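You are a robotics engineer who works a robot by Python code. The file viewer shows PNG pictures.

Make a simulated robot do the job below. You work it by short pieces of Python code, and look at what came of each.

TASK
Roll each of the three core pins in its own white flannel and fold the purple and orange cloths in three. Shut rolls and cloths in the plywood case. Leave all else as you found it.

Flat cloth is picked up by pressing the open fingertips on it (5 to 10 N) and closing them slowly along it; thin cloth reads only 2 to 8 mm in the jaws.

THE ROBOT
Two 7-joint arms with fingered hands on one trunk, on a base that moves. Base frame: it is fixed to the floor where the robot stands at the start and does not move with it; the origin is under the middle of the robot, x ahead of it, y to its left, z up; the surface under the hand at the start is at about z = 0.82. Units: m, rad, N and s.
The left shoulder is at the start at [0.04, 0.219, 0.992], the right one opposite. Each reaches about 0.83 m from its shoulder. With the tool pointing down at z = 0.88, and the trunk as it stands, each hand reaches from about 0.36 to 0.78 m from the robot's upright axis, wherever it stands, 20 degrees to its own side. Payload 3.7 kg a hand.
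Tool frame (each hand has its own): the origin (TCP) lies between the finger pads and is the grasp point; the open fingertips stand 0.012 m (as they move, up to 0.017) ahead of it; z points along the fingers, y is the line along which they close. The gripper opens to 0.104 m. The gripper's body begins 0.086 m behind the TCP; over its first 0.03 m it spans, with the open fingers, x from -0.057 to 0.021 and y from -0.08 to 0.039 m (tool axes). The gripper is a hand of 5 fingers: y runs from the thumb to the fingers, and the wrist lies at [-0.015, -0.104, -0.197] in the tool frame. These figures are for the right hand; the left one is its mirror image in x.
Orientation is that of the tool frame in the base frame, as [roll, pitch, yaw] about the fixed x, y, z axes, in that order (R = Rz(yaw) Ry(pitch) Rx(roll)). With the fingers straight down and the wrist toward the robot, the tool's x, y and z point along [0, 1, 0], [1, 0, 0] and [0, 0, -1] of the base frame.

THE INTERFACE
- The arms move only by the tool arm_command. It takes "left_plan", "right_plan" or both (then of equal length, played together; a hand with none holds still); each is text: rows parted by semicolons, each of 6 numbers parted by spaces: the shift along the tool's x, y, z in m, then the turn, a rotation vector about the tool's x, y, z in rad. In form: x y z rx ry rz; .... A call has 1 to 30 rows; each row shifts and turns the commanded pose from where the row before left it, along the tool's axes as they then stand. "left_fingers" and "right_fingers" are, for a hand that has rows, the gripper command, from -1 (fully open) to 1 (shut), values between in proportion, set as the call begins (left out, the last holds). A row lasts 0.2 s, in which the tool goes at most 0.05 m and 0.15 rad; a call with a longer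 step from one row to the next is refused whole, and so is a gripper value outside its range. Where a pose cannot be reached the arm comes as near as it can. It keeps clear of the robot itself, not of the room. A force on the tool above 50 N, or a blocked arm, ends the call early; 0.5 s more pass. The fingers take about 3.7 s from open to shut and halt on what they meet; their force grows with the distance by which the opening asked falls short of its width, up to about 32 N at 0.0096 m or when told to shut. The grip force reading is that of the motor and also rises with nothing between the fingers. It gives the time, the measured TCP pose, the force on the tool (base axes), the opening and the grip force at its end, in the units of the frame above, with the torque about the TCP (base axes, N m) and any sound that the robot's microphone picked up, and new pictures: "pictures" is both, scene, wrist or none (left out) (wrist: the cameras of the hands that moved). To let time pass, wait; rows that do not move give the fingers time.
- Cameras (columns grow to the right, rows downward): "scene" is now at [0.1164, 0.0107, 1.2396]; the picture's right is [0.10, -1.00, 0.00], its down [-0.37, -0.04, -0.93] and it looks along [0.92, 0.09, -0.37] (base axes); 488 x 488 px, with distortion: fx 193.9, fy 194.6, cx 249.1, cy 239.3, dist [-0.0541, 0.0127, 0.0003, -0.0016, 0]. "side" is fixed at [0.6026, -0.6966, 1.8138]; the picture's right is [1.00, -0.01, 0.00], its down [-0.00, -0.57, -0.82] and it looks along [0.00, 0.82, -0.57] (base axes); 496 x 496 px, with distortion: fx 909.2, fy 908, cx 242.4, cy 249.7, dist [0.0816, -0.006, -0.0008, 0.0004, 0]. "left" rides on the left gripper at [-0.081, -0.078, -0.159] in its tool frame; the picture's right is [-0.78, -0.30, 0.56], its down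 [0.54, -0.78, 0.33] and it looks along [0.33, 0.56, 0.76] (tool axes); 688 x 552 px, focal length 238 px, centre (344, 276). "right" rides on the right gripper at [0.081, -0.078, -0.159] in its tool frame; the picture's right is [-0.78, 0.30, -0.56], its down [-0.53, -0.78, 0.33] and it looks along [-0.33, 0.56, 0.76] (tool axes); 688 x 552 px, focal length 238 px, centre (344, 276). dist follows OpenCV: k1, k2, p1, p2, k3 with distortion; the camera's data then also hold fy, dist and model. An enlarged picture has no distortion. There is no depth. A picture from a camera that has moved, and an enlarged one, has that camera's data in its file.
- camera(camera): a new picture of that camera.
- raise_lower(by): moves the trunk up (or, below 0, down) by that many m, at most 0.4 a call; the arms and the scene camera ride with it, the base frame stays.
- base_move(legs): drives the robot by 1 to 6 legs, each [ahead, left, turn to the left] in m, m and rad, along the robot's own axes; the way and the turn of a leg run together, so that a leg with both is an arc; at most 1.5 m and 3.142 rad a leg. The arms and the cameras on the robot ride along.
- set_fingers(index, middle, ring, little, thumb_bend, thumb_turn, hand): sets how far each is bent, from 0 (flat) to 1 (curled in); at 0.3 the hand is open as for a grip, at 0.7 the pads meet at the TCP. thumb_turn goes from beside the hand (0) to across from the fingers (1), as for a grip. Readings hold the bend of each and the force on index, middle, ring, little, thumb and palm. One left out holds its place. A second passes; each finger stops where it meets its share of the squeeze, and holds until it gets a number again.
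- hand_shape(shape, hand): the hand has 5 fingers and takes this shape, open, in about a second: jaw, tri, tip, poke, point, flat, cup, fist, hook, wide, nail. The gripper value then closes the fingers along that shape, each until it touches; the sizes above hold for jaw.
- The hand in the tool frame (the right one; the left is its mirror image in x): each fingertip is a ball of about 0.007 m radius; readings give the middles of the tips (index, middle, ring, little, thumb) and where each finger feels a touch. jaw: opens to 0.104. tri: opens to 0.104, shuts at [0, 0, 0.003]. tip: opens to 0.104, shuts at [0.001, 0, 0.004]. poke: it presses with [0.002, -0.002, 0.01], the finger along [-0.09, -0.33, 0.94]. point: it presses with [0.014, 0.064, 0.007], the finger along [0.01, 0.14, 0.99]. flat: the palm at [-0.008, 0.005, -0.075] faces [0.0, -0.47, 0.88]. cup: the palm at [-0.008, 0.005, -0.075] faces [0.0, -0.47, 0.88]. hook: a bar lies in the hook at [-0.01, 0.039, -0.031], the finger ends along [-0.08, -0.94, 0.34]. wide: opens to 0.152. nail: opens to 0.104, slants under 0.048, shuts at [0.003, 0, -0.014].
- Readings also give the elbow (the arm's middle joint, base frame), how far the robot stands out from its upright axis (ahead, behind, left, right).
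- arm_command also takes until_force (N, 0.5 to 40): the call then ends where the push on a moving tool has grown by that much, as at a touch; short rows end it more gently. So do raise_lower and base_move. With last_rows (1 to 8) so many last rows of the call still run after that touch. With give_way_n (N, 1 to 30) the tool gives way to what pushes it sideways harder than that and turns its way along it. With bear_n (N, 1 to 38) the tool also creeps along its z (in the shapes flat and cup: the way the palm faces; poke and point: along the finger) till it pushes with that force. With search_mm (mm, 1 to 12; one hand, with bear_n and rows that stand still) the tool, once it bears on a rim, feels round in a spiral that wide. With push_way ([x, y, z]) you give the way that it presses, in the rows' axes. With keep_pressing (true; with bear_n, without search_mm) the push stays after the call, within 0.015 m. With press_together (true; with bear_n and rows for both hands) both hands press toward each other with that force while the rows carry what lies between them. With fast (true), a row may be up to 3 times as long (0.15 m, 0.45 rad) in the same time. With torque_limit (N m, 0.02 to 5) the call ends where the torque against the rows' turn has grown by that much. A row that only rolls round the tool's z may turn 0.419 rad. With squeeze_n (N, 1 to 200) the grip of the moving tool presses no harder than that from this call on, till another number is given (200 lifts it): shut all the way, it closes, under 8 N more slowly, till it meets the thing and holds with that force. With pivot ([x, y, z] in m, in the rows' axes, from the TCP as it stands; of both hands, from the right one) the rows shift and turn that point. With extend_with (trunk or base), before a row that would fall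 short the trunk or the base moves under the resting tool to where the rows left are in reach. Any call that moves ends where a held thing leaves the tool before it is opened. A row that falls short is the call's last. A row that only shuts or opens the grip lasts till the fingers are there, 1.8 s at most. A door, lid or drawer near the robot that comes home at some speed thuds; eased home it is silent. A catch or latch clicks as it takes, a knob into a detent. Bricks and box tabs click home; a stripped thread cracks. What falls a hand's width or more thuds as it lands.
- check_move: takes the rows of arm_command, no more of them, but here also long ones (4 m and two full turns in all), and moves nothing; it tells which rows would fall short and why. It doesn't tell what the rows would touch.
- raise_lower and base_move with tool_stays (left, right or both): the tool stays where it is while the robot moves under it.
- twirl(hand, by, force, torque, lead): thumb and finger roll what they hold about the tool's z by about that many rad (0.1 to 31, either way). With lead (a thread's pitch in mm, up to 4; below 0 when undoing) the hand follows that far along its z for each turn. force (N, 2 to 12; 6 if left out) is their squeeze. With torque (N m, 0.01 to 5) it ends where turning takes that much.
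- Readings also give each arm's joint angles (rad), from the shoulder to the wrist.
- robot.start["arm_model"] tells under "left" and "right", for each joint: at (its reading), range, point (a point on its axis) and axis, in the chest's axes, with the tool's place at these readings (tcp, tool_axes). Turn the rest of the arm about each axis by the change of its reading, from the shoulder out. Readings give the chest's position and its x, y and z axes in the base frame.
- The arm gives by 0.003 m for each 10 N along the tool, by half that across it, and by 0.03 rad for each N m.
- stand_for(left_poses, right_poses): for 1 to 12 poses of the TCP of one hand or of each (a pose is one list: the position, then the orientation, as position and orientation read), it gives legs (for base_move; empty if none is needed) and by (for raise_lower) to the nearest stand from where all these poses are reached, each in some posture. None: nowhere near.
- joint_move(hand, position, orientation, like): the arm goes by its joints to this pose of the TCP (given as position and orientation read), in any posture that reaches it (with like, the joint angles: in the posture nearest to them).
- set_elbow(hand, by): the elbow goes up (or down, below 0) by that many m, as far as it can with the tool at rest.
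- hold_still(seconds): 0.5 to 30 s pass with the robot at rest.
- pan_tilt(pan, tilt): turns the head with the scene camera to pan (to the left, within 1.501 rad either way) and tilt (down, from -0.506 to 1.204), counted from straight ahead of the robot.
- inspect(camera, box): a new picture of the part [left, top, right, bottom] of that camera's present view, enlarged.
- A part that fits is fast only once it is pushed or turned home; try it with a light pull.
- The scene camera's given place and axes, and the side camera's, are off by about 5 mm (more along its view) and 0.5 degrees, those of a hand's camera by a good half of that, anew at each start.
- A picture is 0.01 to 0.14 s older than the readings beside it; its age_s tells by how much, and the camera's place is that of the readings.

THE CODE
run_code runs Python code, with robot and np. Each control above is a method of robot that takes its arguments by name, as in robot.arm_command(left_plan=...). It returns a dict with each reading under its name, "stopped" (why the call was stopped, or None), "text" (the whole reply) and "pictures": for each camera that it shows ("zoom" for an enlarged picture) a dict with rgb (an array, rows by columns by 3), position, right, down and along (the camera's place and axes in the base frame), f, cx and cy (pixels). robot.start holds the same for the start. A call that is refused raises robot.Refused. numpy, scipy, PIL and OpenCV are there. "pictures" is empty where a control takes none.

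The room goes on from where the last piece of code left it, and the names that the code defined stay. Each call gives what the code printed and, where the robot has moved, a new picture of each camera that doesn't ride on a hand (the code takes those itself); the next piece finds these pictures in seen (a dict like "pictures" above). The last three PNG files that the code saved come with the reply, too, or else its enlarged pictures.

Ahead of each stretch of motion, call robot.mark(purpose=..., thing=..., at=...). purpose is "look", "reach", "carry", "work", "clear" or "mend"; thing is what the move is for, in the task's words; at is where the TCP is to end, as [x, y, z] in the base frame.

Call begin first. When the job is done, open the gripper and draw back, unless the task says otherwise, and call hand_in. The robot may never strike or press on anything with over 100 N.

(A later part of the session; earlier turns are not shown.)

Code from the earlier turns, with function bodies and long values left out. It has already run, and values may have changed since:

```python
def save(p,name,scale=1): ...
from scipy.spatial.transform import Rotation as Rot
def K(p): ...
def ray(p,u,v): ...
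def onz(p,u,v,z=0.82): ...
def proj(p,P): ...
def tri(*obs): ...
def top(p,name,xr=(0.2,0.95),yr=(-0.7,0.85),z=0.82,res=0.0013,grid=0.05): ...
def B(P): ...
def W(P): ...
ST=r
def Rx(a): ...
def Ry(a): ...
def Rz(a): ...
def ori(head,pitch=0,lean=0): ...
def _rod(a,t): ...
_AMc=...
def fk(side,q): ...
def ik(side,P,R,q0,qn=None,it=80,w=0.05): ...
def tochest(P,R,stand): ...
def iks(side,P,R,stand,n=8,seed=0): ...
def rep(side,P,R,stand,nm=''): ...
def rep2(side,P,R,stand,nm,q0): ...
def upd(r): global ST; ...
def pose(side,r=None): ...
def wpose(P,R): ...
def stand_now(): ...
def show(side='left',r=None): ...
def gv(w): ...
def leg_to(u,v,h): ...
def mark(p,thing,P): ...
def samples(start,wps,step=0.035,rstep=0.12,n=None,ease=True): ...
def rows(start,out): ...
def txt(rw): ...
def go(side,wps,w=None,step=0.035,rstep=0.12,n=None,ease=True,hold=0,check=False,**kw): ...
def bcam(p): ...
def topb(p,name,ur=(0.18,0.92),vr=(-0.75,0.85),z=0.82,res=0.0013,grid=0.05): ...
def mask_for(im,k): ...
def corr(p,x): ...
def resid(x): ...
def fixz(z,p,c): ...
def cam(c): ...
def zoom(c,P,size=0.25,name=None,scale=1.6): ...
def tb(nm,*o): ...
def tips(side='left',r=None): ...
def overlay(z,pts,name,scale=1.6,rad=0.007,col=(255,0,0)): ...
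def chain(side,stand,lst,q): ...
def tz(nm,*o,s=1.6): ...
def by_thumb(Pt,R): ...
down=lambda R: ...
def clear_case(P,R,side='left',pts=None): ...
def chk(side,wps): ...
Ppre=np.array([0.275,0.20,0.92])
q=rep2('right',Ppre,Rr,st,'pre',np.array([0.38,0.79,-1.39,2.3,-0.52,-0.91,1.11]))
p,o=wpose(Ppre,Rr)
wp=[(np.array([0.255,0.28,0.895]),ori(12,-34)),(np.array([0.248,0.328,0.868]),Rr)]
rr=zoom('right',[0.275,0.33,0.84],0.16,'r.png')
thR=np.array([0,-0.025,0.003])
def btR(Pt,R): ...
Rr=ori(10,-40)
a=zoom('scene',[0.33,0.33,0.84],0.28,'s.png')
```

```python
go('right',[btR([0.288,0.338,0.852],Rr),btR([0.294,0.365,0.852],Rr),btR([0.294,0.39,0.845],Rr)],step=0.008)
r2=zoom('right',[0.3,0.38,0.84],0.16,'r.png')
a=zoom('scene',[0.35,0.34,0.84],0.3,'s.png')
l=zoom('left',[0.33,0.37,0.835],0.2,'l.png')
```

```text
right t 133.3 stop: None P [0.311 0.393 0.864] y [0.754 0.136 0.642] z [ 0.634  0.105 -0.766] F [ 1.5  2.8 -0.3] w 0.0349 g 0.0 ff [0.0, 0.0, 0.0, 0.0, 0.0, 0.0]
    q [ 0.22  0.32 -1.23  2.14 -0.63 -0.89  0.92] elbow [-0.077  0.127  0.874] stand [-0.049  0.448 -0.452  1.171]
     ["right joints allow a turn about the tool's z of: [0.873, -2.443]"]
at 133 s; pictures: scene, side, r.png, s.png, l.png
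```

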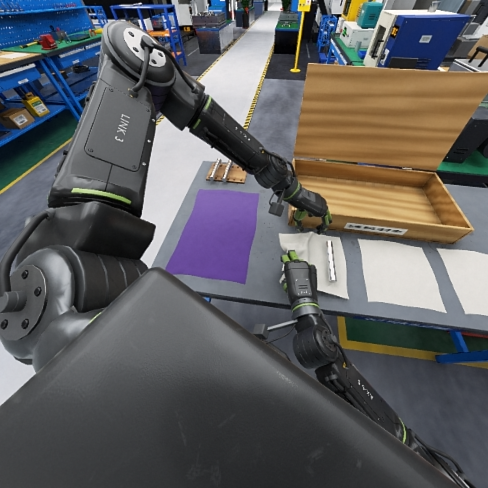

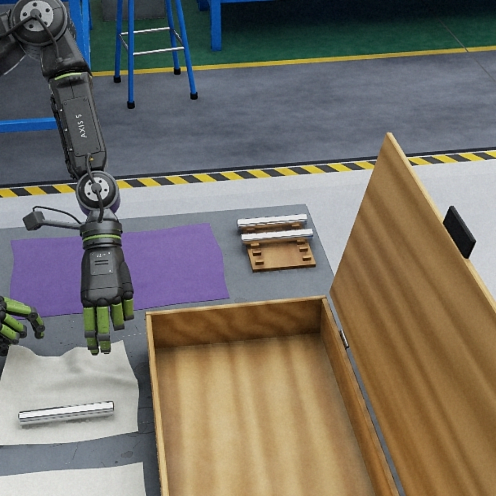

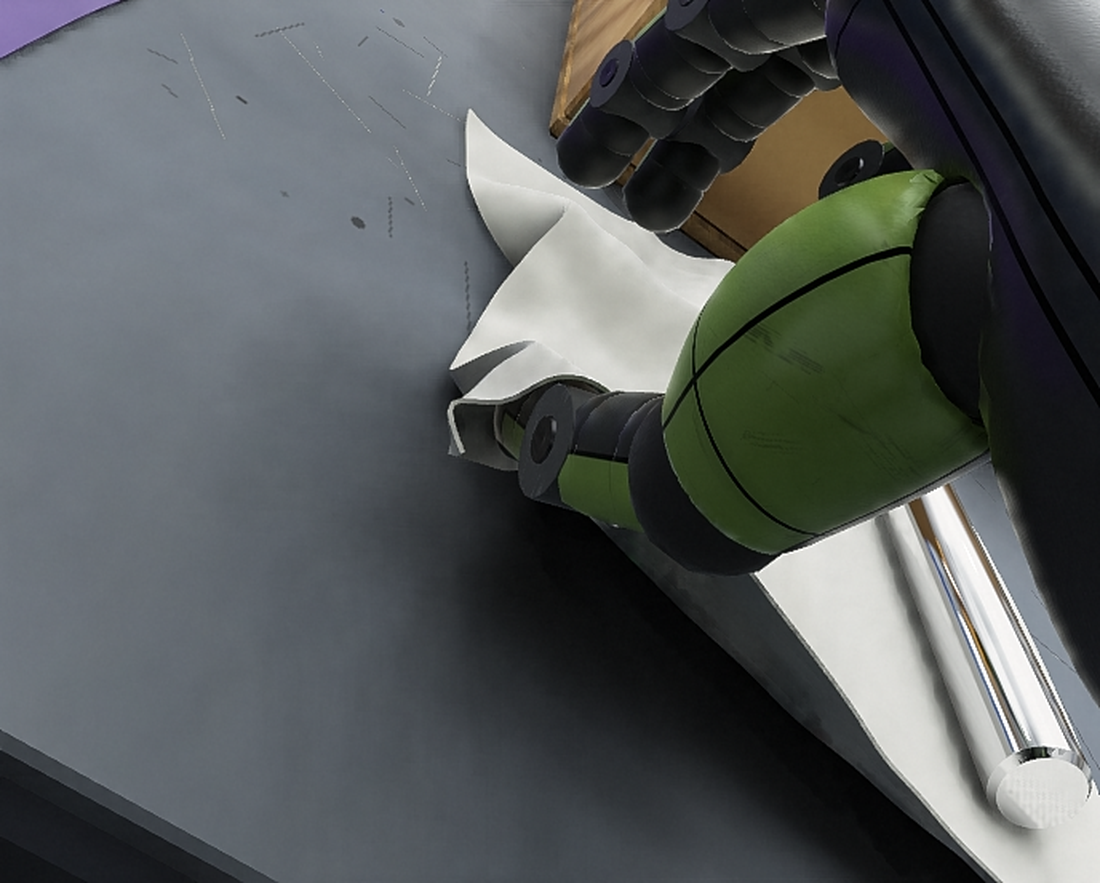

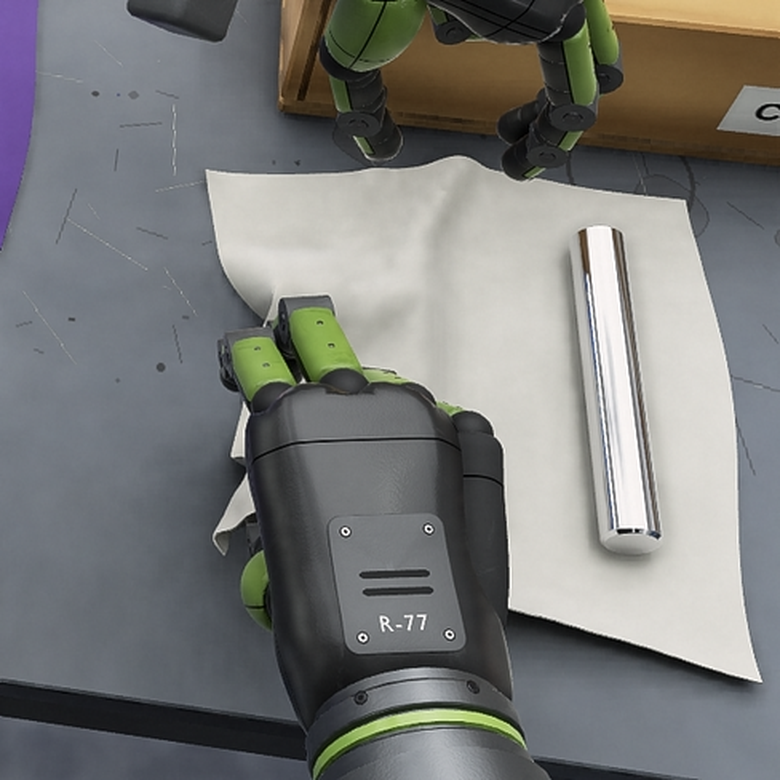

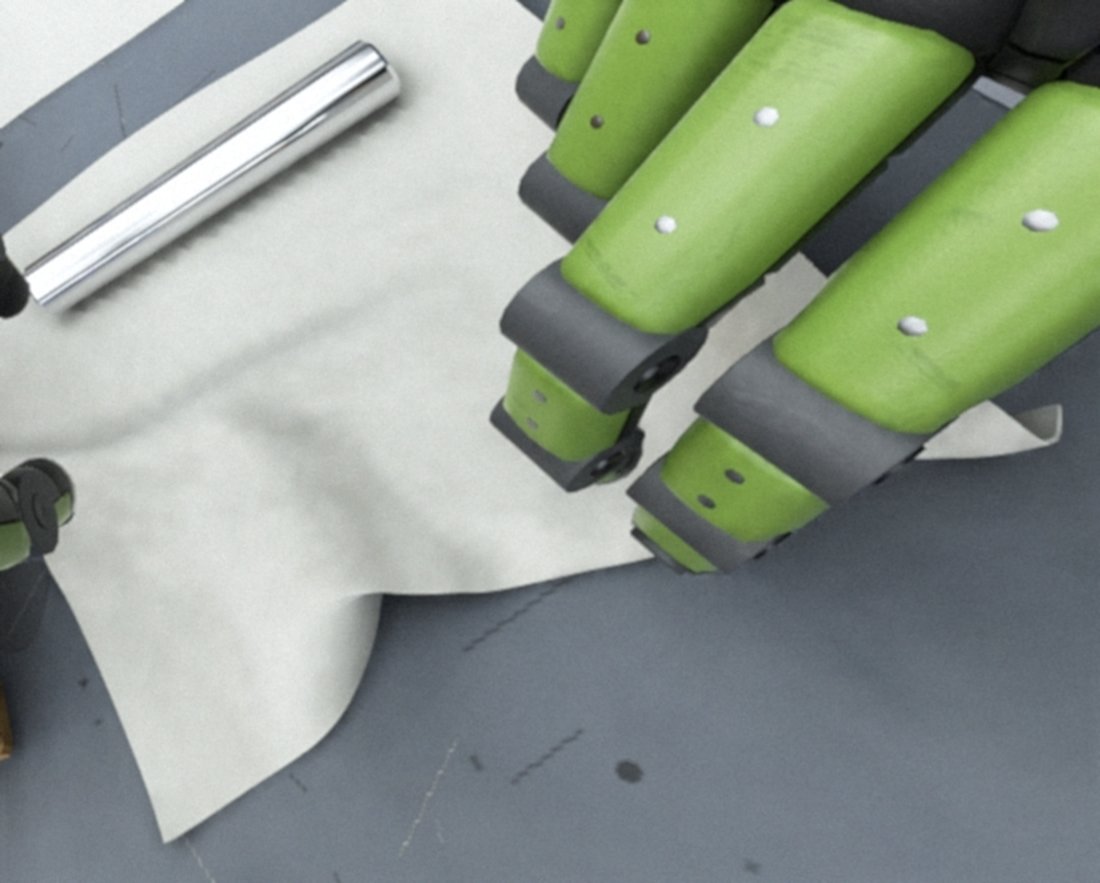

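```python
def go2(wl,wr,wL=None,wR=None,step=0.03,rstep=0.12,n=None,ease=True,hold=0,check=False,**kw):
    sl,sr=pose('left'),pose('right')
    if n is None: n=max(len(samples(s,w,step,rstep,None,ease)) if w else 0 for s,w in [(sl,wl),(sr,wr)])
    a={}
    for side,s,w in [('left',sl,wl),('right',sr,wr)]:
        rw=rows(s,samples(s,w,step,rstep,n,ease)) if w else np.zeros((n,6))
        a[side+'_plan']=txt(np.vstack([rw,np.zeros((hold,6))]))
    if check: return robot.check_move(**a)['text']
    if wL is not None:a['left_fingers']=gv(wL)
    if wR is not None:a['right_fingers']=gv(wR)
    r=upd(robot.arm_command(**a,**kw));show('left');show('right');return r
tz('far corner',(a,206,170),(l,165,841),(r2,470,110))
tz('near corner',(a,222,553),(r2,458,450))
tz('kink',(l,380,596),(r2,566,205))
th=np.array(ST['left_fingertips'][4]);Rl=ori(-90,-25,10)
wl=[by_thumb([0.446,0.385,0.87],ori(-90,-20,8)),by_thumb([0.450,0.402,0.845],Rl)]
wr=[(np.array([0.296,0.393,0.854]),Rr)]
print(go2(wl,wr,check=True),clear_case(*wl[-1]),clear_case(*by_thumb([0.472,0.415,0.833],Rl)))
```

```text
far corner [0.459 0.415 0.828] [0.0004, 0.0008, 0.0005]
near corner [0.271 0.401 0.848] [0.0004, 0.0004]
kink [0.381 0.388 0.849] [0.0007, 0.0007]
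every row is in reach
left fingertips at the last pose, as now bent (base frame): [[0.381, 0.414, 0.864], [0.398, 0.417, 0.867], [0.4, 0.471, 0.909], [0.409, 0.477, 0.917], [0.387, 0.462, 0.845]]
right fingertips at the last pose, as now bent (base frame): [[0.253, 0.446, 0.867], [0.259, 0.43, 0.867], [0.205, 0.395, 0.891], [0.204, 0.382, 0.896], [0.219, 0.426, 0.835]] (0.0093, 0.8382) (-0.0009, 0.8262)
at 133 s; pictures: scene, side
```

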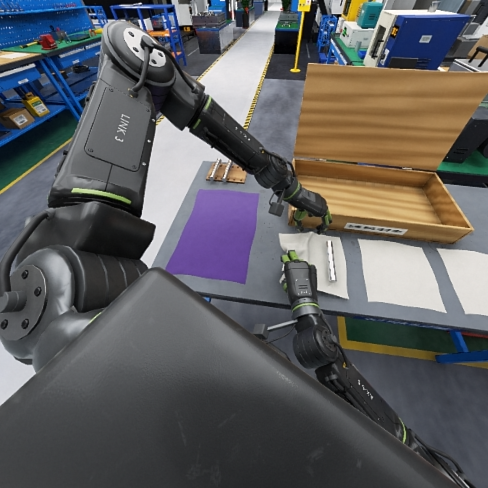

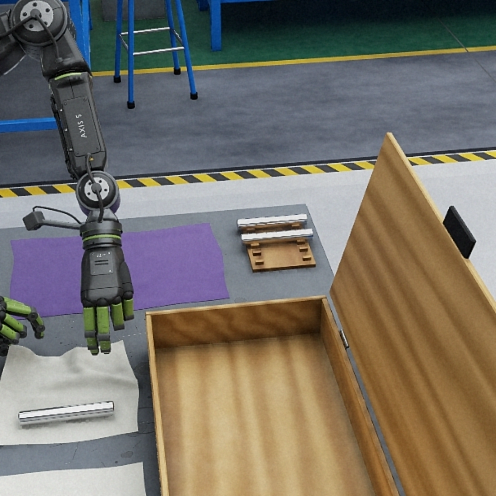

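```python
Rl=ori(-90,-38,12)
print(clear_case(*by_thumb([0.442,0.402,0.833],Rl)),clear_case(*by_thumb([0.462,0.408,0.833],Rl)))
wl=[by_thumb([0.44,0.39,0.87],ori(-90,-30,10)),by_thumb([0.442,0.401,0.843],Rl)]
go2(wl,wr,wR=0,step=0.012,rstep=0.07,hold=1,squeeze_n=6)
go('left',[by_thumb([0.442,0.401,0.826],Rl)],step=0.004,until_force=2.5)
P,R=pose('left')
go('left',[(P+[0.02,0.006,0],R)],step=0.005,bear_n=3,push_way=down(R),keep_pressing=True)
r2=zoom('right',[0.32,0.39,0.84],0.16,'r.png')
a=zoom('scene',[0.37,0.34,0.84],0.3,'s.png')
b=zoom('side',[0.38,0.34,0.84],0.3,'d.png')
```

```text
(0.0218, 0.8274) (0.0089, 0.8274)
left t 136.8 stop: None P [0.438 0.381 0.861] y [-0.125 -0.788  0.603] z [ 0.164 -0.616 -0.77 ] F [-0.1  0.7  1. ] w 0.0347 g 0.1 ff [0.0, 0.0, 0.1, 0.1, 0.0, 0.1]
    q [ 0.95  1.13 -1.52  1.79  0.08  0.34  0.77] elbow [0.319 0.822 1.083] stand [-0.049  0.448 -0.452  1.172]
     ["left joints allow a turn about the tool's z of: [4.189, -2.443]", "right joints allow a turn about the tool's z of: [0.873, -2.443]"]
right t 136.8 stop: None P [0.297 0.394 0.854] y [0.752 0.132 0.645] z [ 0.636  0.11  -0.764] F [ 1.7  2.9 -0.3] w 0.0 g 5.8 ff [0.0, 0.1, 0.0, 0.1, 0.1, 0.1]
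    q [ 0.19  0.35 -1.25  2.14 -0.69 -0.87  0.97] elbow [-0.091  0.124  0.875] stand [-0.049  0.448 -0.452  1.172]
     ["left joints allow a turn about the tool's z of: [4.189, -2.443]", "right joints allow a turn about the tool's z of: [0.873, -2.443]"]
left t 138.7 stop: stopped in row 5 (left hand): the force on the tool changed by as much as was asked; the commanded pose now lies on the row's line, as far along as the tool got P [0.437 0.382 0.852] y [-0.125 -0.789  0.602] z [ 0.165 -0.615 -0.771] F [-0.   0.6  1.7] w 0.0362 g 0.1 ff [0.0, 0.0, 0.0, 0.0, 0.5, 0.0]
    q [ 0.92  1.12 -1.5   1.77  0.09  0.35  0.74] elbow [0.318 0.821 1.078] stand [-0.049  0.448 -0.452  1.172]
     ["left joints allow a turn about the tool's z of: [4.189, -2.269]", "stopped in row 5 (left hand): the force on the tool changed by as much as was asked; the commanded pose now lies on the row's line, as far along as the tool got"]
left t 140.6 stop: None P [0.457 0.388 0.852] y [-0.125 -0.788  0.603] z [ 0.165 -0.615 -0.771] F [-0.8  0.8  3.7] w 0.0364 g 0.0 ff [0.1, 0.0, 0.0, 0.1, 2.4, 0.0]
    q [ 0.96  1.11 -1.53  1.7   0.07  0.41  0.78] elbow [0.322 0.817 1.081] stand [-0.049  0.448 -0.452  1.172]
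     ["left joints allow a turn about the tool's z of: [4.189, -2.443]"]
at 141 s; pictures: scene, side, r.png, s.png, d.png
```

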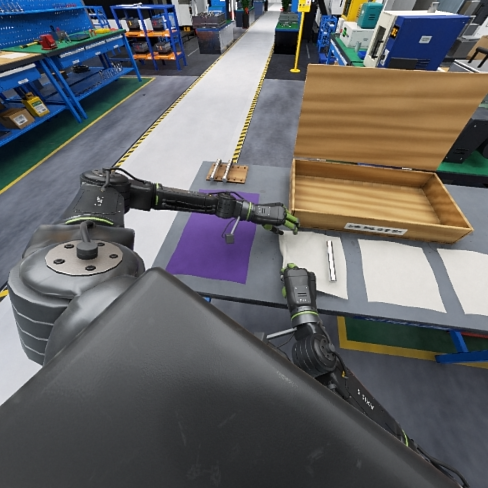

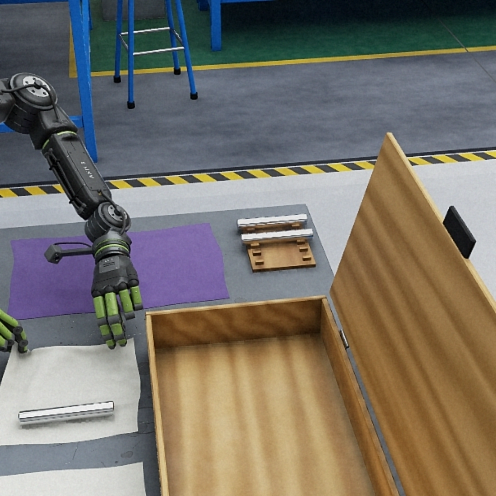

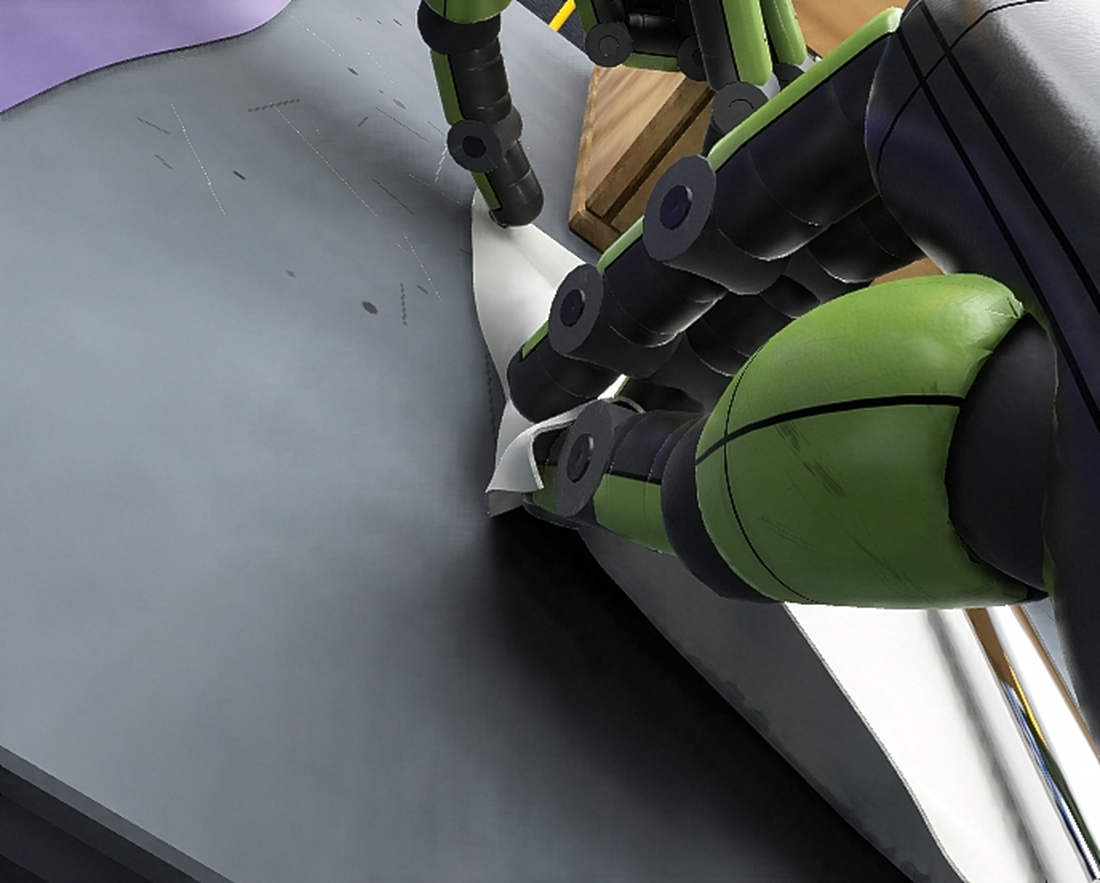

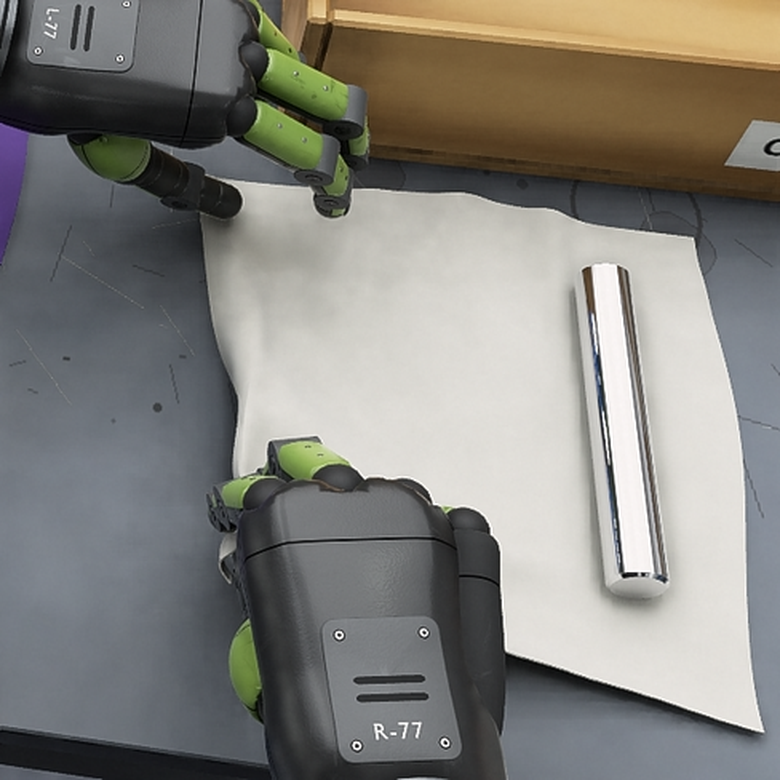

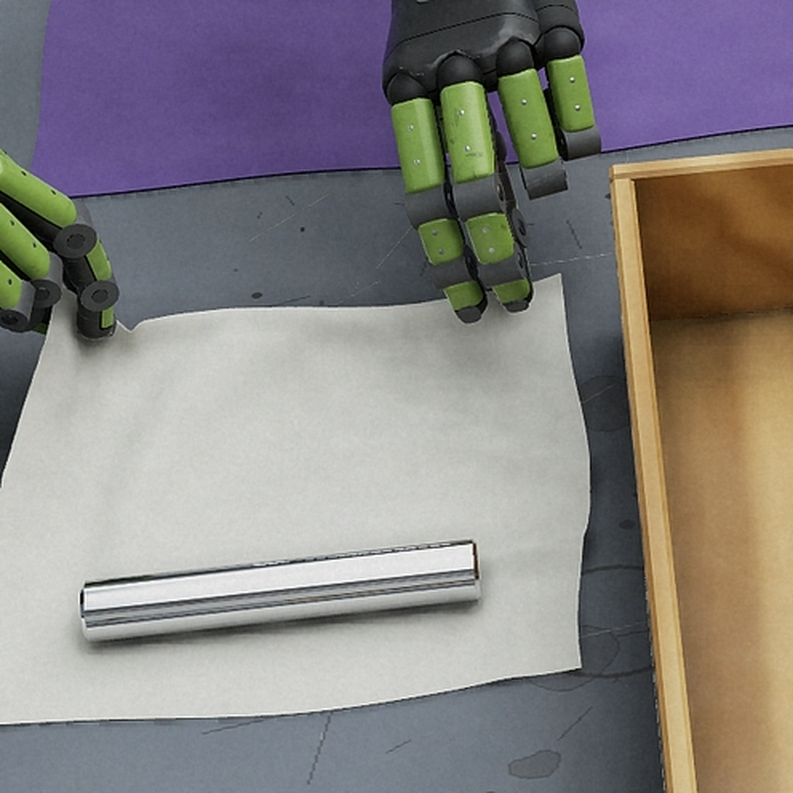

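```python
go('right',[(np.array([0.283,0.402,0.851]),Rr),(np.array([0.278,0.408,0.843]),Rr)],step=0.004)
r2=zoom('right',[0.32,0.40,0.835],0.16,'r.png')
a=zoom('scene',[0.37,0.34,0.84],0.3,'s.png')
l=zoom('left',[0.35,0.40,0.83],0.2,'l.png')
```

```text
right t 143.6 stop: None P [0.278 0.408 0.843] y [0.752 0.132 0.645] z [ 0.636  0.11  -0.764] F [ 2.4  2.  -0.2] w 0.0 g 5.5 ff [0.0, 0.1, 0.0, 0.1, 0.0, 0.0]
    q [ 0.11  0.34 -1.27  2.13 -0.79 -0.86  0.99] elbow [-0.11   0.136  0.87 ] stand [-0.049  0.448 -0.452  1.172]
     ["right joints allow a turn about the tool's z of: [0.698, -2.443]"]
at 146 s; pictures: scene, side, r.png, s.png, l.png
```

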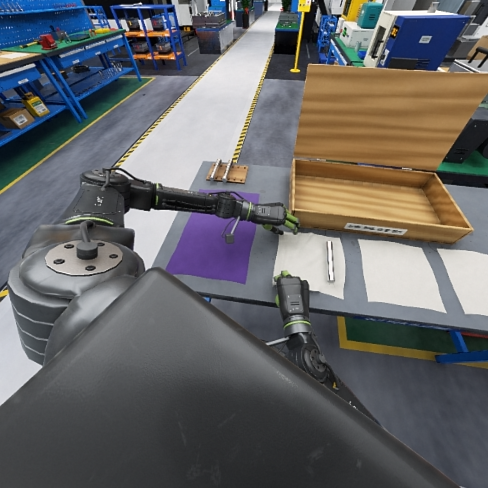

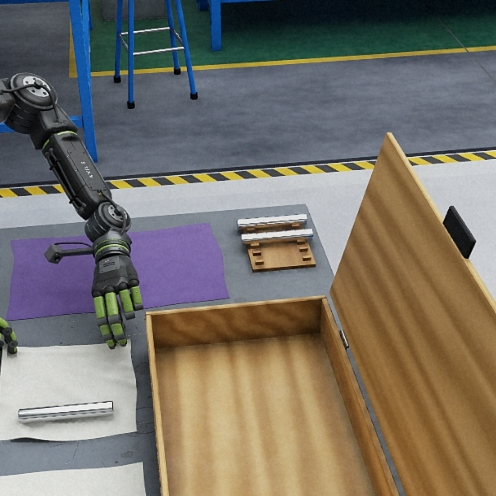

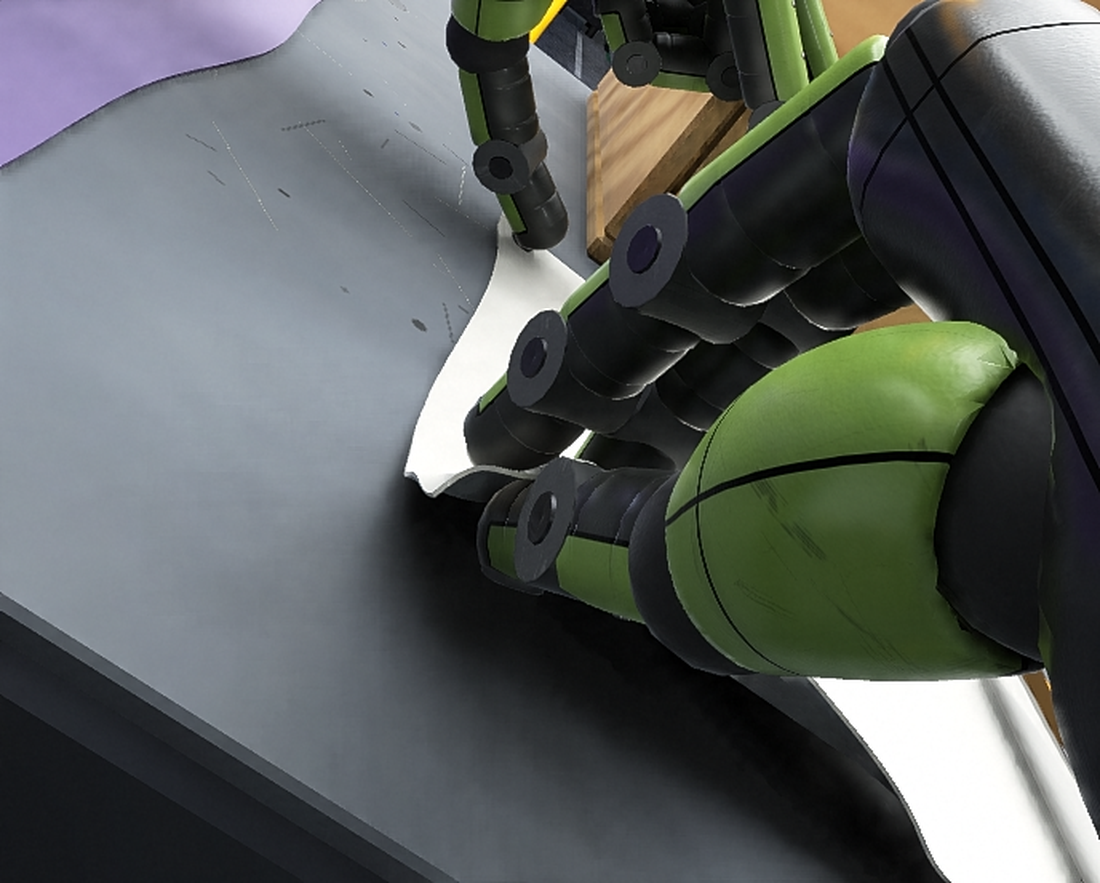

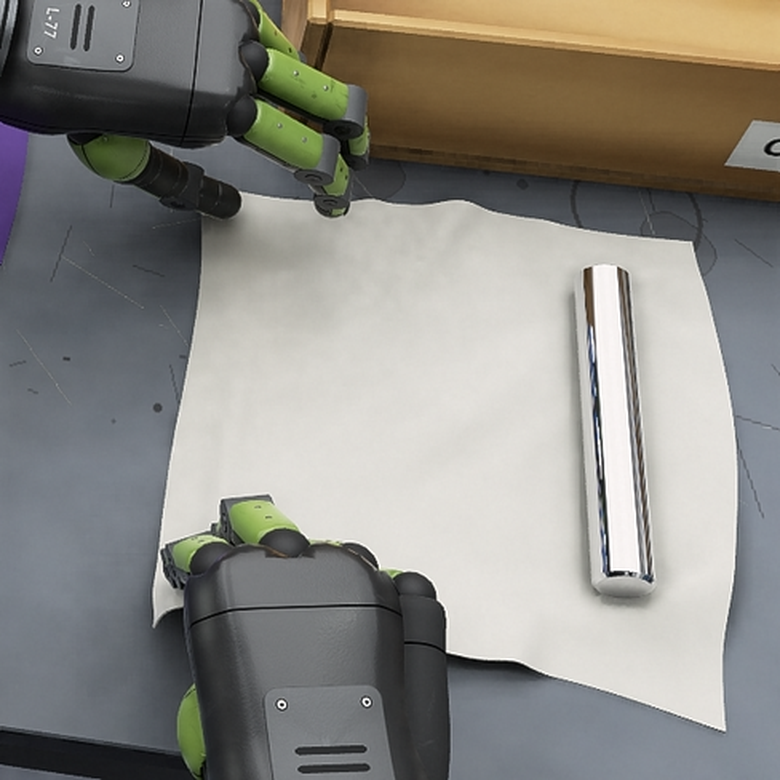

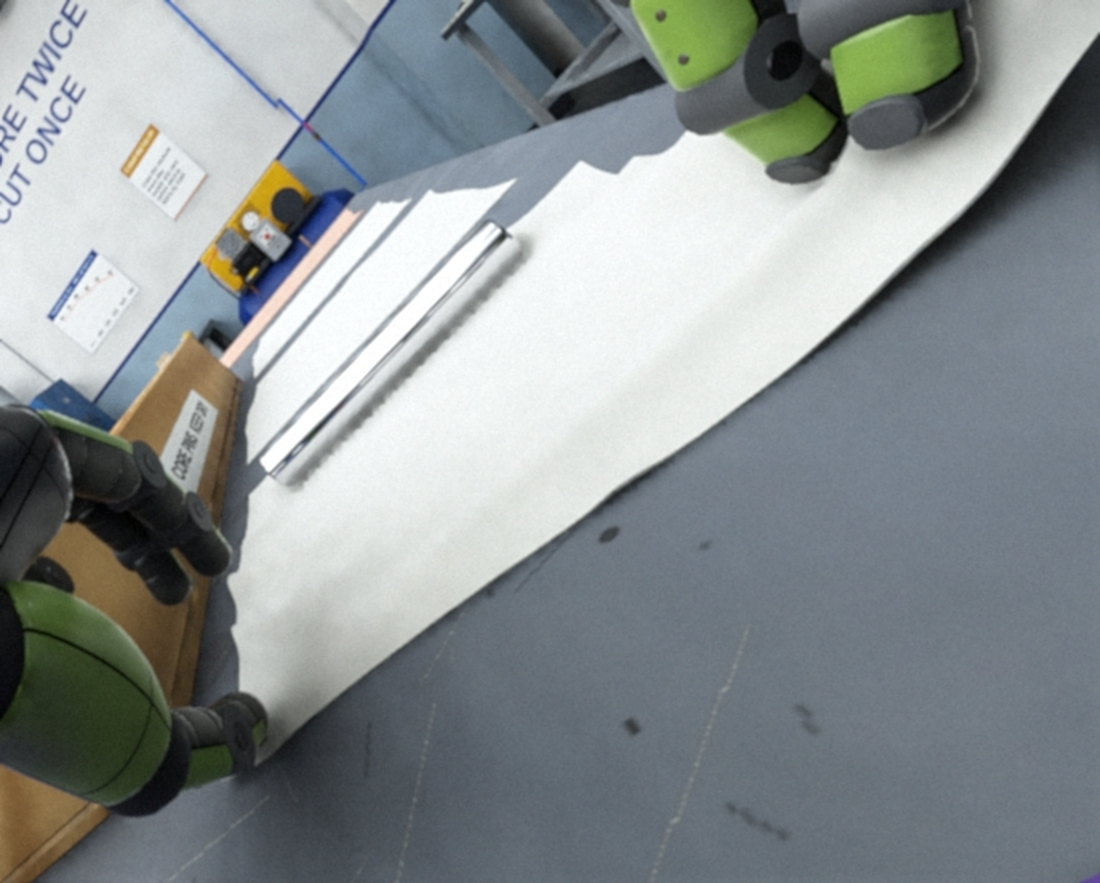

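```python
pf=B(onz(a,605/1.6,272/1.6,0.8445));pn=B(onz(a,622/1.6,575/1.6,0.8445));print(pf,pn)
pc=(pf+pn)/2;ang=np.degrees(np.arctan2(pf[1]-pn[1],pf[0]-pn[0]));print(pc,ang)
mark('clear','left white flannel',[0.25,0.40,0.88])
go('right',[(np.array([0.276,0.409,0.848]),Rr),(np.array([0.262,0.412,0.851]),Rr),(np.array([0.24,0.414,0.853]),Rr)],w=0.022,step=0.006)
Rg=ori(-90+ang,3)
wl=[(np.array([0.44,0.38,0.885]),ori(-90,-25,8)),(np.array([pc[0]+0.01,pc[1]+0.03,0.89]),ori(-90+ang,-5)),(np.array([pc[0],pc[1],0.862]),Rg)]
wr=[(np.array([0.235,0.42,0.885]),ori(25,-25)),(np.array([0.25,0.43,0.89]),ori(55,-5))]
t=go2(wl,wr,check=True,step=0.02);print(t)
if 'fall short' not in t:
    mark('mend','first core pin',[pc[0],pc[1],0.836])
    go2(wl,wr,wR=0.033,step=0.02,squeeze_n=200)
a=zoom('scene',[0.37,0.32,0.84],0.32,'s.png')
l=cam('left');topb(l,'l.png',ur=(0.22,0.52),vr=(0.15,0.47),z=0.835,res=0.0004,grid=0.02)
```

```text
[0.437 0.251 0.845] [0.302 0.257 0.845]
[0.369 0.254 0.845] -2.538349573099462
right t 148.0 stop: None P [0.24  0.414 0.853] y [0.757 0.133 0.639] z [ 0.63   0.111 -0.769] F [ 1.8  2.9 -0.2] w 0.0222 g 0.0 ff [0.0, 0.1, 0.0, 0.0, 0.0, 0.1]
    q [ 0.04  0.38 -1.32  2.23 -0.86 -0.91  0.97] elbow [-0.137  0.136  0.872] stand [-0.049  0.448 -0.452  1.172]
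     ["right joints allow a turn about the tool's z of: [0.349, -2.443]"]
every row is in reach
left fingertips at the last pose, as now bent (base frame): [[0.322, 0.281, 0.856], [0.339, 0.282, 0.856], [0.353, 0.313, 0.916], [0.364, 0.314, 0.923], [0.326, 0.332, 0.859]]
right fingertips at the last pose, as now bent (base frame): [[0.186, 0.482, 0.888], [0.202, 0.474, 0.888], [0.203, 0.44, 0.945], [0.213, 0.433, 0.952], [0.177, 0.445, 0.886]]
left t 151.7 stop: None P [0.37  0.256 0.861] y [-0.047 -0.998 -0.049] z [ 0.     0.049 -0.999] F [ 0.1 -0.1 -0.1] w 0.0364 g 0.2 ff [0.1, 0.1, 0.0, 0.0, 0.1, 0.1]
    q [ 2.    0.18 -2.56  1.74 -0.76  0.09  2.75] elbow [0.368 0.541 1.287] stand [-0.049  0.448 -0.452  1.172]
     ["left joints allow a turn about the tool's z of: [6.109, 0.0]", "right joints allow a turn about the tool's z of: [1.047, -1.222]"]
right t 151.7 stop: None P [0.25  0.43  0.891] y [0.568 0.818 0.092] z [ 0.054  0.075 -0.996] F [-0.2  0.2  0. ] w 0.0329 g 0.1 ff [0.0, 0.1, 0.0, 0.0, 0.0, 0.0]
    q [ 0.84  0.26 -1.27  2.16  0.82 -1.27  0.23] elbow [0.077 0.074 0.97 ] stand [-0.049  0.448 -0.452  1.172]
     ["left joints allow a turn about the tool's z of: [6.109, 0.0]", "right joints allow a turn about the tool's z of: [1.047, -1.222]"]
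at 152 s; pictures: scene, side, s.png, l.png
```

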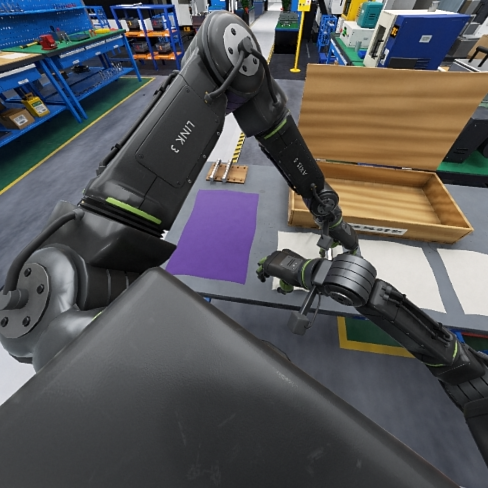

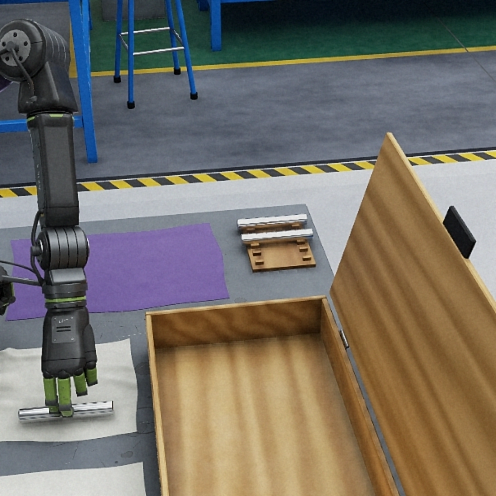

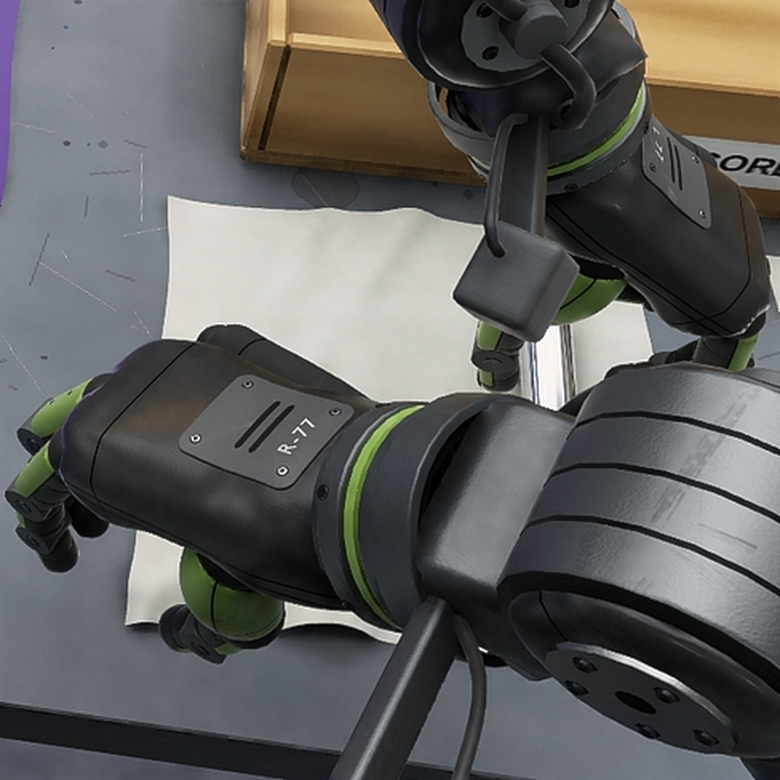

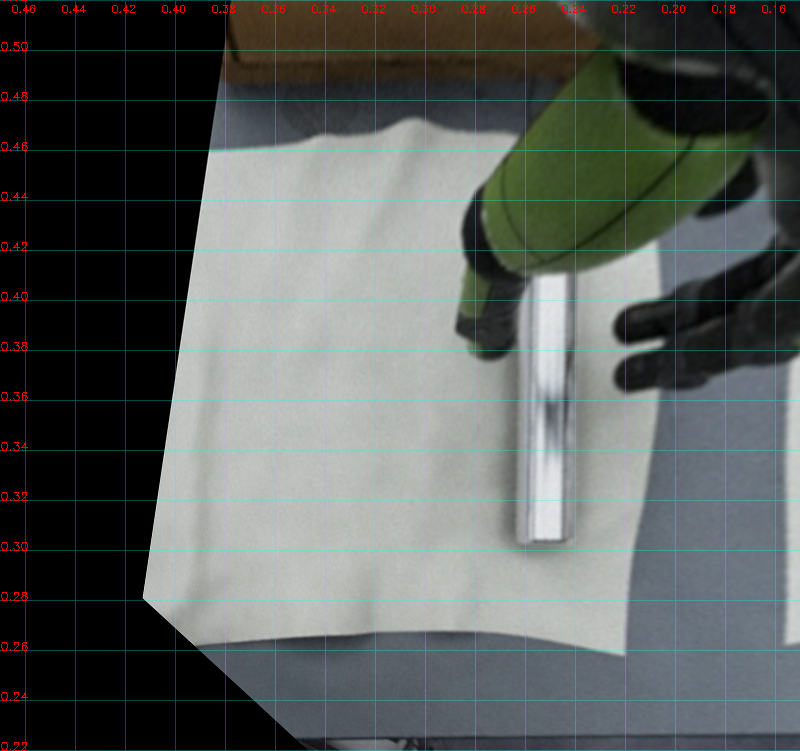

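```python
tz2=lambda p,u,v,z=0.823: B(onz(p,u/1.6,v/1.6,z)).round(4)
print('corners',tz2(a,169,196),tz2(a,126,625),tz2(a,166,320))
seq=[(np.array([0.371,0.252,0.836]),Rg),(np.array([0.369,0.345,0.84]),Rg),(np.array([0.448,0.39,0.836]),ori(-90,-5,15)),(np.array([0.448,0.35,0.88]),ori(-90,25,15)),(np.array([0.448,0.31,0.86]),ori(-90,50,15))]
print(chk('left',seq),[clear_case(*s) for s in seq])
print(chk('right',[(np.array([0.288,0.40,0.836]),ori(90,10,0)),(np.array([0.288,0.355,0.88]),ori(90,-15,0)),(np.array([0.288,0.315,0.86]),ori(90,-40,0))]))
print(ori(90,0,10)[:,2])
```

```text
corners [0.475 0.417 0.823] [0.259 0.421 0.823] [0.404 0.414 0.823]
left hand would fall short: row 2, 3, 4, 5 (row 2: joint 3, 7 at its end (1 is at the shoulder); short by 0.059 m and 0.017 rad; another posture of the arm reaches the last pose; with extend_with the robot looks for a place from which the rows are in reach) [(0.0771, 0.822), (0.0791, 0.826), (0.0123, 0.8224), (0.0132, 0.857), (0.0047, 0.8314)]
every row is in reach
[-0.174  0.    -0.985]
at 152 s; pictures: scene, side
```

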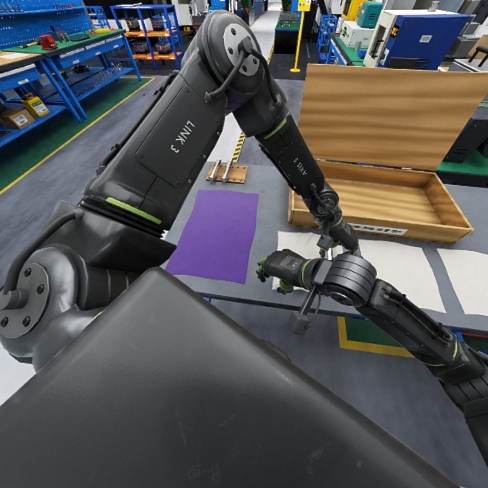

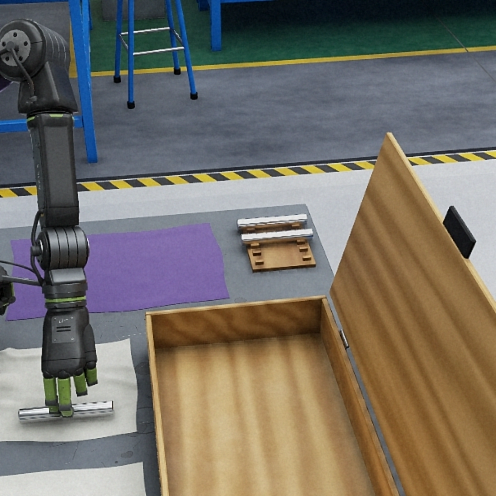

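```python
def selfmotion(side,q,P,R,dz,n=400):
    Pc,Rc=tochest(P,R,stand_now());rg=_AMc[side][5];q=np.array(q,float);z0=None;out=[]
    for k in range(n):
        p,Rt,pts,axs=fk(side,q);z0=pts[3][2] if z0 is None else z0
        e=np.r_[Pc-p,Rot.from_matrix(Rc@Rt.T).as_rotvec()];J=np.vstack([np.cross(axs,p-pts).T,axs.T])
        nv=np.linalg.svd(J)[2][-1];je=np.r_[np.cross(axs[:3],pts[3]-pts[:3])[:,2],np.zeros(4)]
        if je@nv*dz<0:nv=-nv
        q=q+np.linalg.pinv(J,1e-4)@e*0.5+0.03*nv
        if k%25==0: out.append(np.r_[q,pts[3][2]-z0].round(2))
        if (pts[3][2]-z0)/dz>1:break
    return np.array(out+[np.r_[q,pts[3][2]-z0].round(2)])
print(selfmotion('left',ST['left_joint angles'],*pose('left'),-0.26))
for pit,ln in [(15,0),(10,10)]:
    Pc,Rc=tochest(pose('left')[0],ori(-92,pit,ln),stand_now());q,e,_=ik('left',Pc,Rc,ST['left_joint angles'],it=12);print(q,e)
```

```text
[[ 1.99  0.19 -2.55  1.73 -0.79  0.1   2.76  0.  ]
 [ 1.88  0.31 -2.38  1.72 -1.34  0.25  3.18 -0.03]
 [ 1.59  0.5  -1.95  1.72 -1.67  0.6   3.24 -0.11]
 [ 1.22  0.54 -1.46  1.72 -1.88  0.95  3.14 -0.21]
 [ 0.99  0.49 -1.16  1.72 -2.    1.15  3.05 -0.26]]
[ 2.01   0.046 -2.546  1.601 -0.734  0.335  2.839] 0.01099122774894111
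[ 2.196 -0.146 -2.546  1.82  -0.603 -0.062  2.843] 0.18593879603149746
at 152 s; pictures: none, as the robot has not moved
```

```python
st=stand_now();q0=np.array(ST['left_joint angles'])
def jpath(side,q0,q1,n=9):
    st=stand_now()
    for t in np.linspace(0,1,n):
        p,Rt,pts,_=fk(side,q0+(q1-q0)*t);P=Rz(st[2])@p+[st[0],st[1],st[3]];R=Rz(st[2])@Rt
        print(P.round(3),R[:,2].round(2),clear_case(P,R,side),'elbow',(Rz(st[2])@pts[3]+[st[0],st[1],st[3]]).round(2))
for tgt,Rt_,qg in [([0.371,0.252,0.875],Rg,[0.99,0.49,-1.16,1.72,1.14,-1.15,-0.09]),([0.371,0.252,0.875],Rg,[1.5,0.5,-1.9,1.72,1.45,-0.6,0.1])]:
    Pc,Rc=tochest(tgt,Rt_,st);q1,e,_=ik('left',Pc,Rc,qg,it=12);print(q1,e);jpath('left',q0,q1)
```

```text
[ 1.022  0.476 -1.15   1.719  1.15  -1.177 -0.075] 2.4566748765553474e-16
[0.367 0.256 0.864] [ 0.01  0.05 -1.  ] (0.0817, 0.8496) elbow [0.37 0.54 1.29]
[0.331 0.187 0.885] [-0.02 -0.21 -0.98] (0.1181, 0.8688) elbow [0.38 0.54 1.25]
[0.324 0.137 0.915] [ 0.02 -0.41 -0.91] (0.1335, 0.8947) elbow [0.39 0.55 1.22]
[0.34  0.113 0.937] [ 0.11 -0.49 -0.86] (0.1316, 0.9152) elbow [0.39 0.56 1.18]
[0.367 0.112 0.942] [ 0.21 -0.46 -0.86] (0.1172, 0.9207) elbow [0.39 0.57 1.15]
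[0.39  0.133 0.93 ] [ 0.25 -0.34 -0.91] (0.0962, 0.9106) elbow [0.39 0.58 1.12]
[0.399 0.167 0.908] [ 0.21 -0.19 -0.96] (0.074, 0.8919) elbow [0.39 0.6  1.08]
[0.391 0.209 0.887] [ 0.12 -0.04 -0.99] (0.0651, 0.8741) elbow [0.38 0.61 1.06]
[0.371 0.252 0.875] [ 0.    0.05 -1.  ] (0.0778, 0.861) elbow [0.36 0.63 1.03]
[ 1.574  0.502 -1.886  1.719  1.473 -0.668  0.092] 2.6423441557672423e-16
[0.367 0.256 0.864] [ 0.01  0.05 -1.  ] (0.0817, 0.8496) elbow [0.37 0.54 1.29]
[0.357 0.22  0.878] [-0.01 -0.11 -0.99] (0.0913, 0.8639) elbow [0.37 0.55 1.27]
[0.362 0.194 0.893] [ 0.03 -0.23 -0.97] (0.0908, 0.8762) elbow [0.38 0.56 1.26]
[0.377 0.18  0.902] [ 0.08 -0.28 -0.96] (0.0837, 0.8848) elbow [0.39 0.57 1.24]
[0.393 0.179 0.904] [ 0.14 -0.27 -0.95] (0.0732, 0.8867) elbow [0.39 0.58 1.23]
[0.405 0.19  0.898] [ 0.17 -0.21 -0.96] (0.0617, 0.882) elbow [0.39 0.59 1.21]
[0.406 0.209 0.888] [ 0.15 -0.11 -0.98] (0.0542, 0.8736) elbow [0.4 0.6 1.2]
[0.394 0.231 0.879] [ 0.09 -0.02 -1.  ] (0.0586, 0.8652) elbow [0.4  0.61 1.18]
[0.371 0.252 0.875] [ 0.    0.05 -1.  ] (0.0778, 0.861) elbow [0.4  0.62 1.17]
at 152 s; pictures: none, as the robot has not moved
```

```python
go('left',[(np.array([0.370,0.256,0.892]),Rg)],step=0.015)
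Pc,Rc=tochest([0.371,0.252,0.885],Rg,st);q1,e,_=ik('left',Pc,Rc,[0.99,0.49,-1.16,1.72,1.14,-1.15,-0.09],it=12)
p,o=wpose([0.371,0.252,0.885],Rg)
r=upd(robot.joint_move(hand='left',position=p,orientation=o,like=[float(x) for x in q1]));show()
print(chk('left',seq))
l=cam('left');topb(l,'l.png',ur=(0.22,0.52),vr=(0.15,0.47),z=0.835,res=0.0004,grid=0.02)
```

```text
left t 152.9 stop: None P [0.37  0.256 0.892] y [-0.048 -0.997 -0.056] z [ 0.005  0.055 -0.998] F [ 0.1  0.1 -0.1] w 0.0364 g 0.0 ff [0.0, 0.1, 0.0, 0.1, 0.0, 0.0]
    q [ 2.07  0.2  -2.54  1.77 -0.73  0.14  2.75] elbow [0.361 0.551 1.309] stand [-0.049  0.448 -0.452  1.172]
     ["left joints allow a turn about the tool's z of: [6.109, 0.0]"]
left t 156.6 stop: None P [0.371 0.253 0.885] y [-0.044 -0.998 -0.053] z [ 0.007  0.052 -0.999] F [ 0.1 -0.  -0.1] w 0.0364 g 0.1 ff [0.1, 0.0, 0.1, 0.1, 0.1, 0.0]
    q [ 1.02  0.48 -1.13  1.75  1.14 -1.21 -0.05] elbow [0.368 0.632 1.029] stand [-0.049  0.448 -0.452  1.172]
every row is in reach
at 157 s; pictures: scene, side, l.png
```

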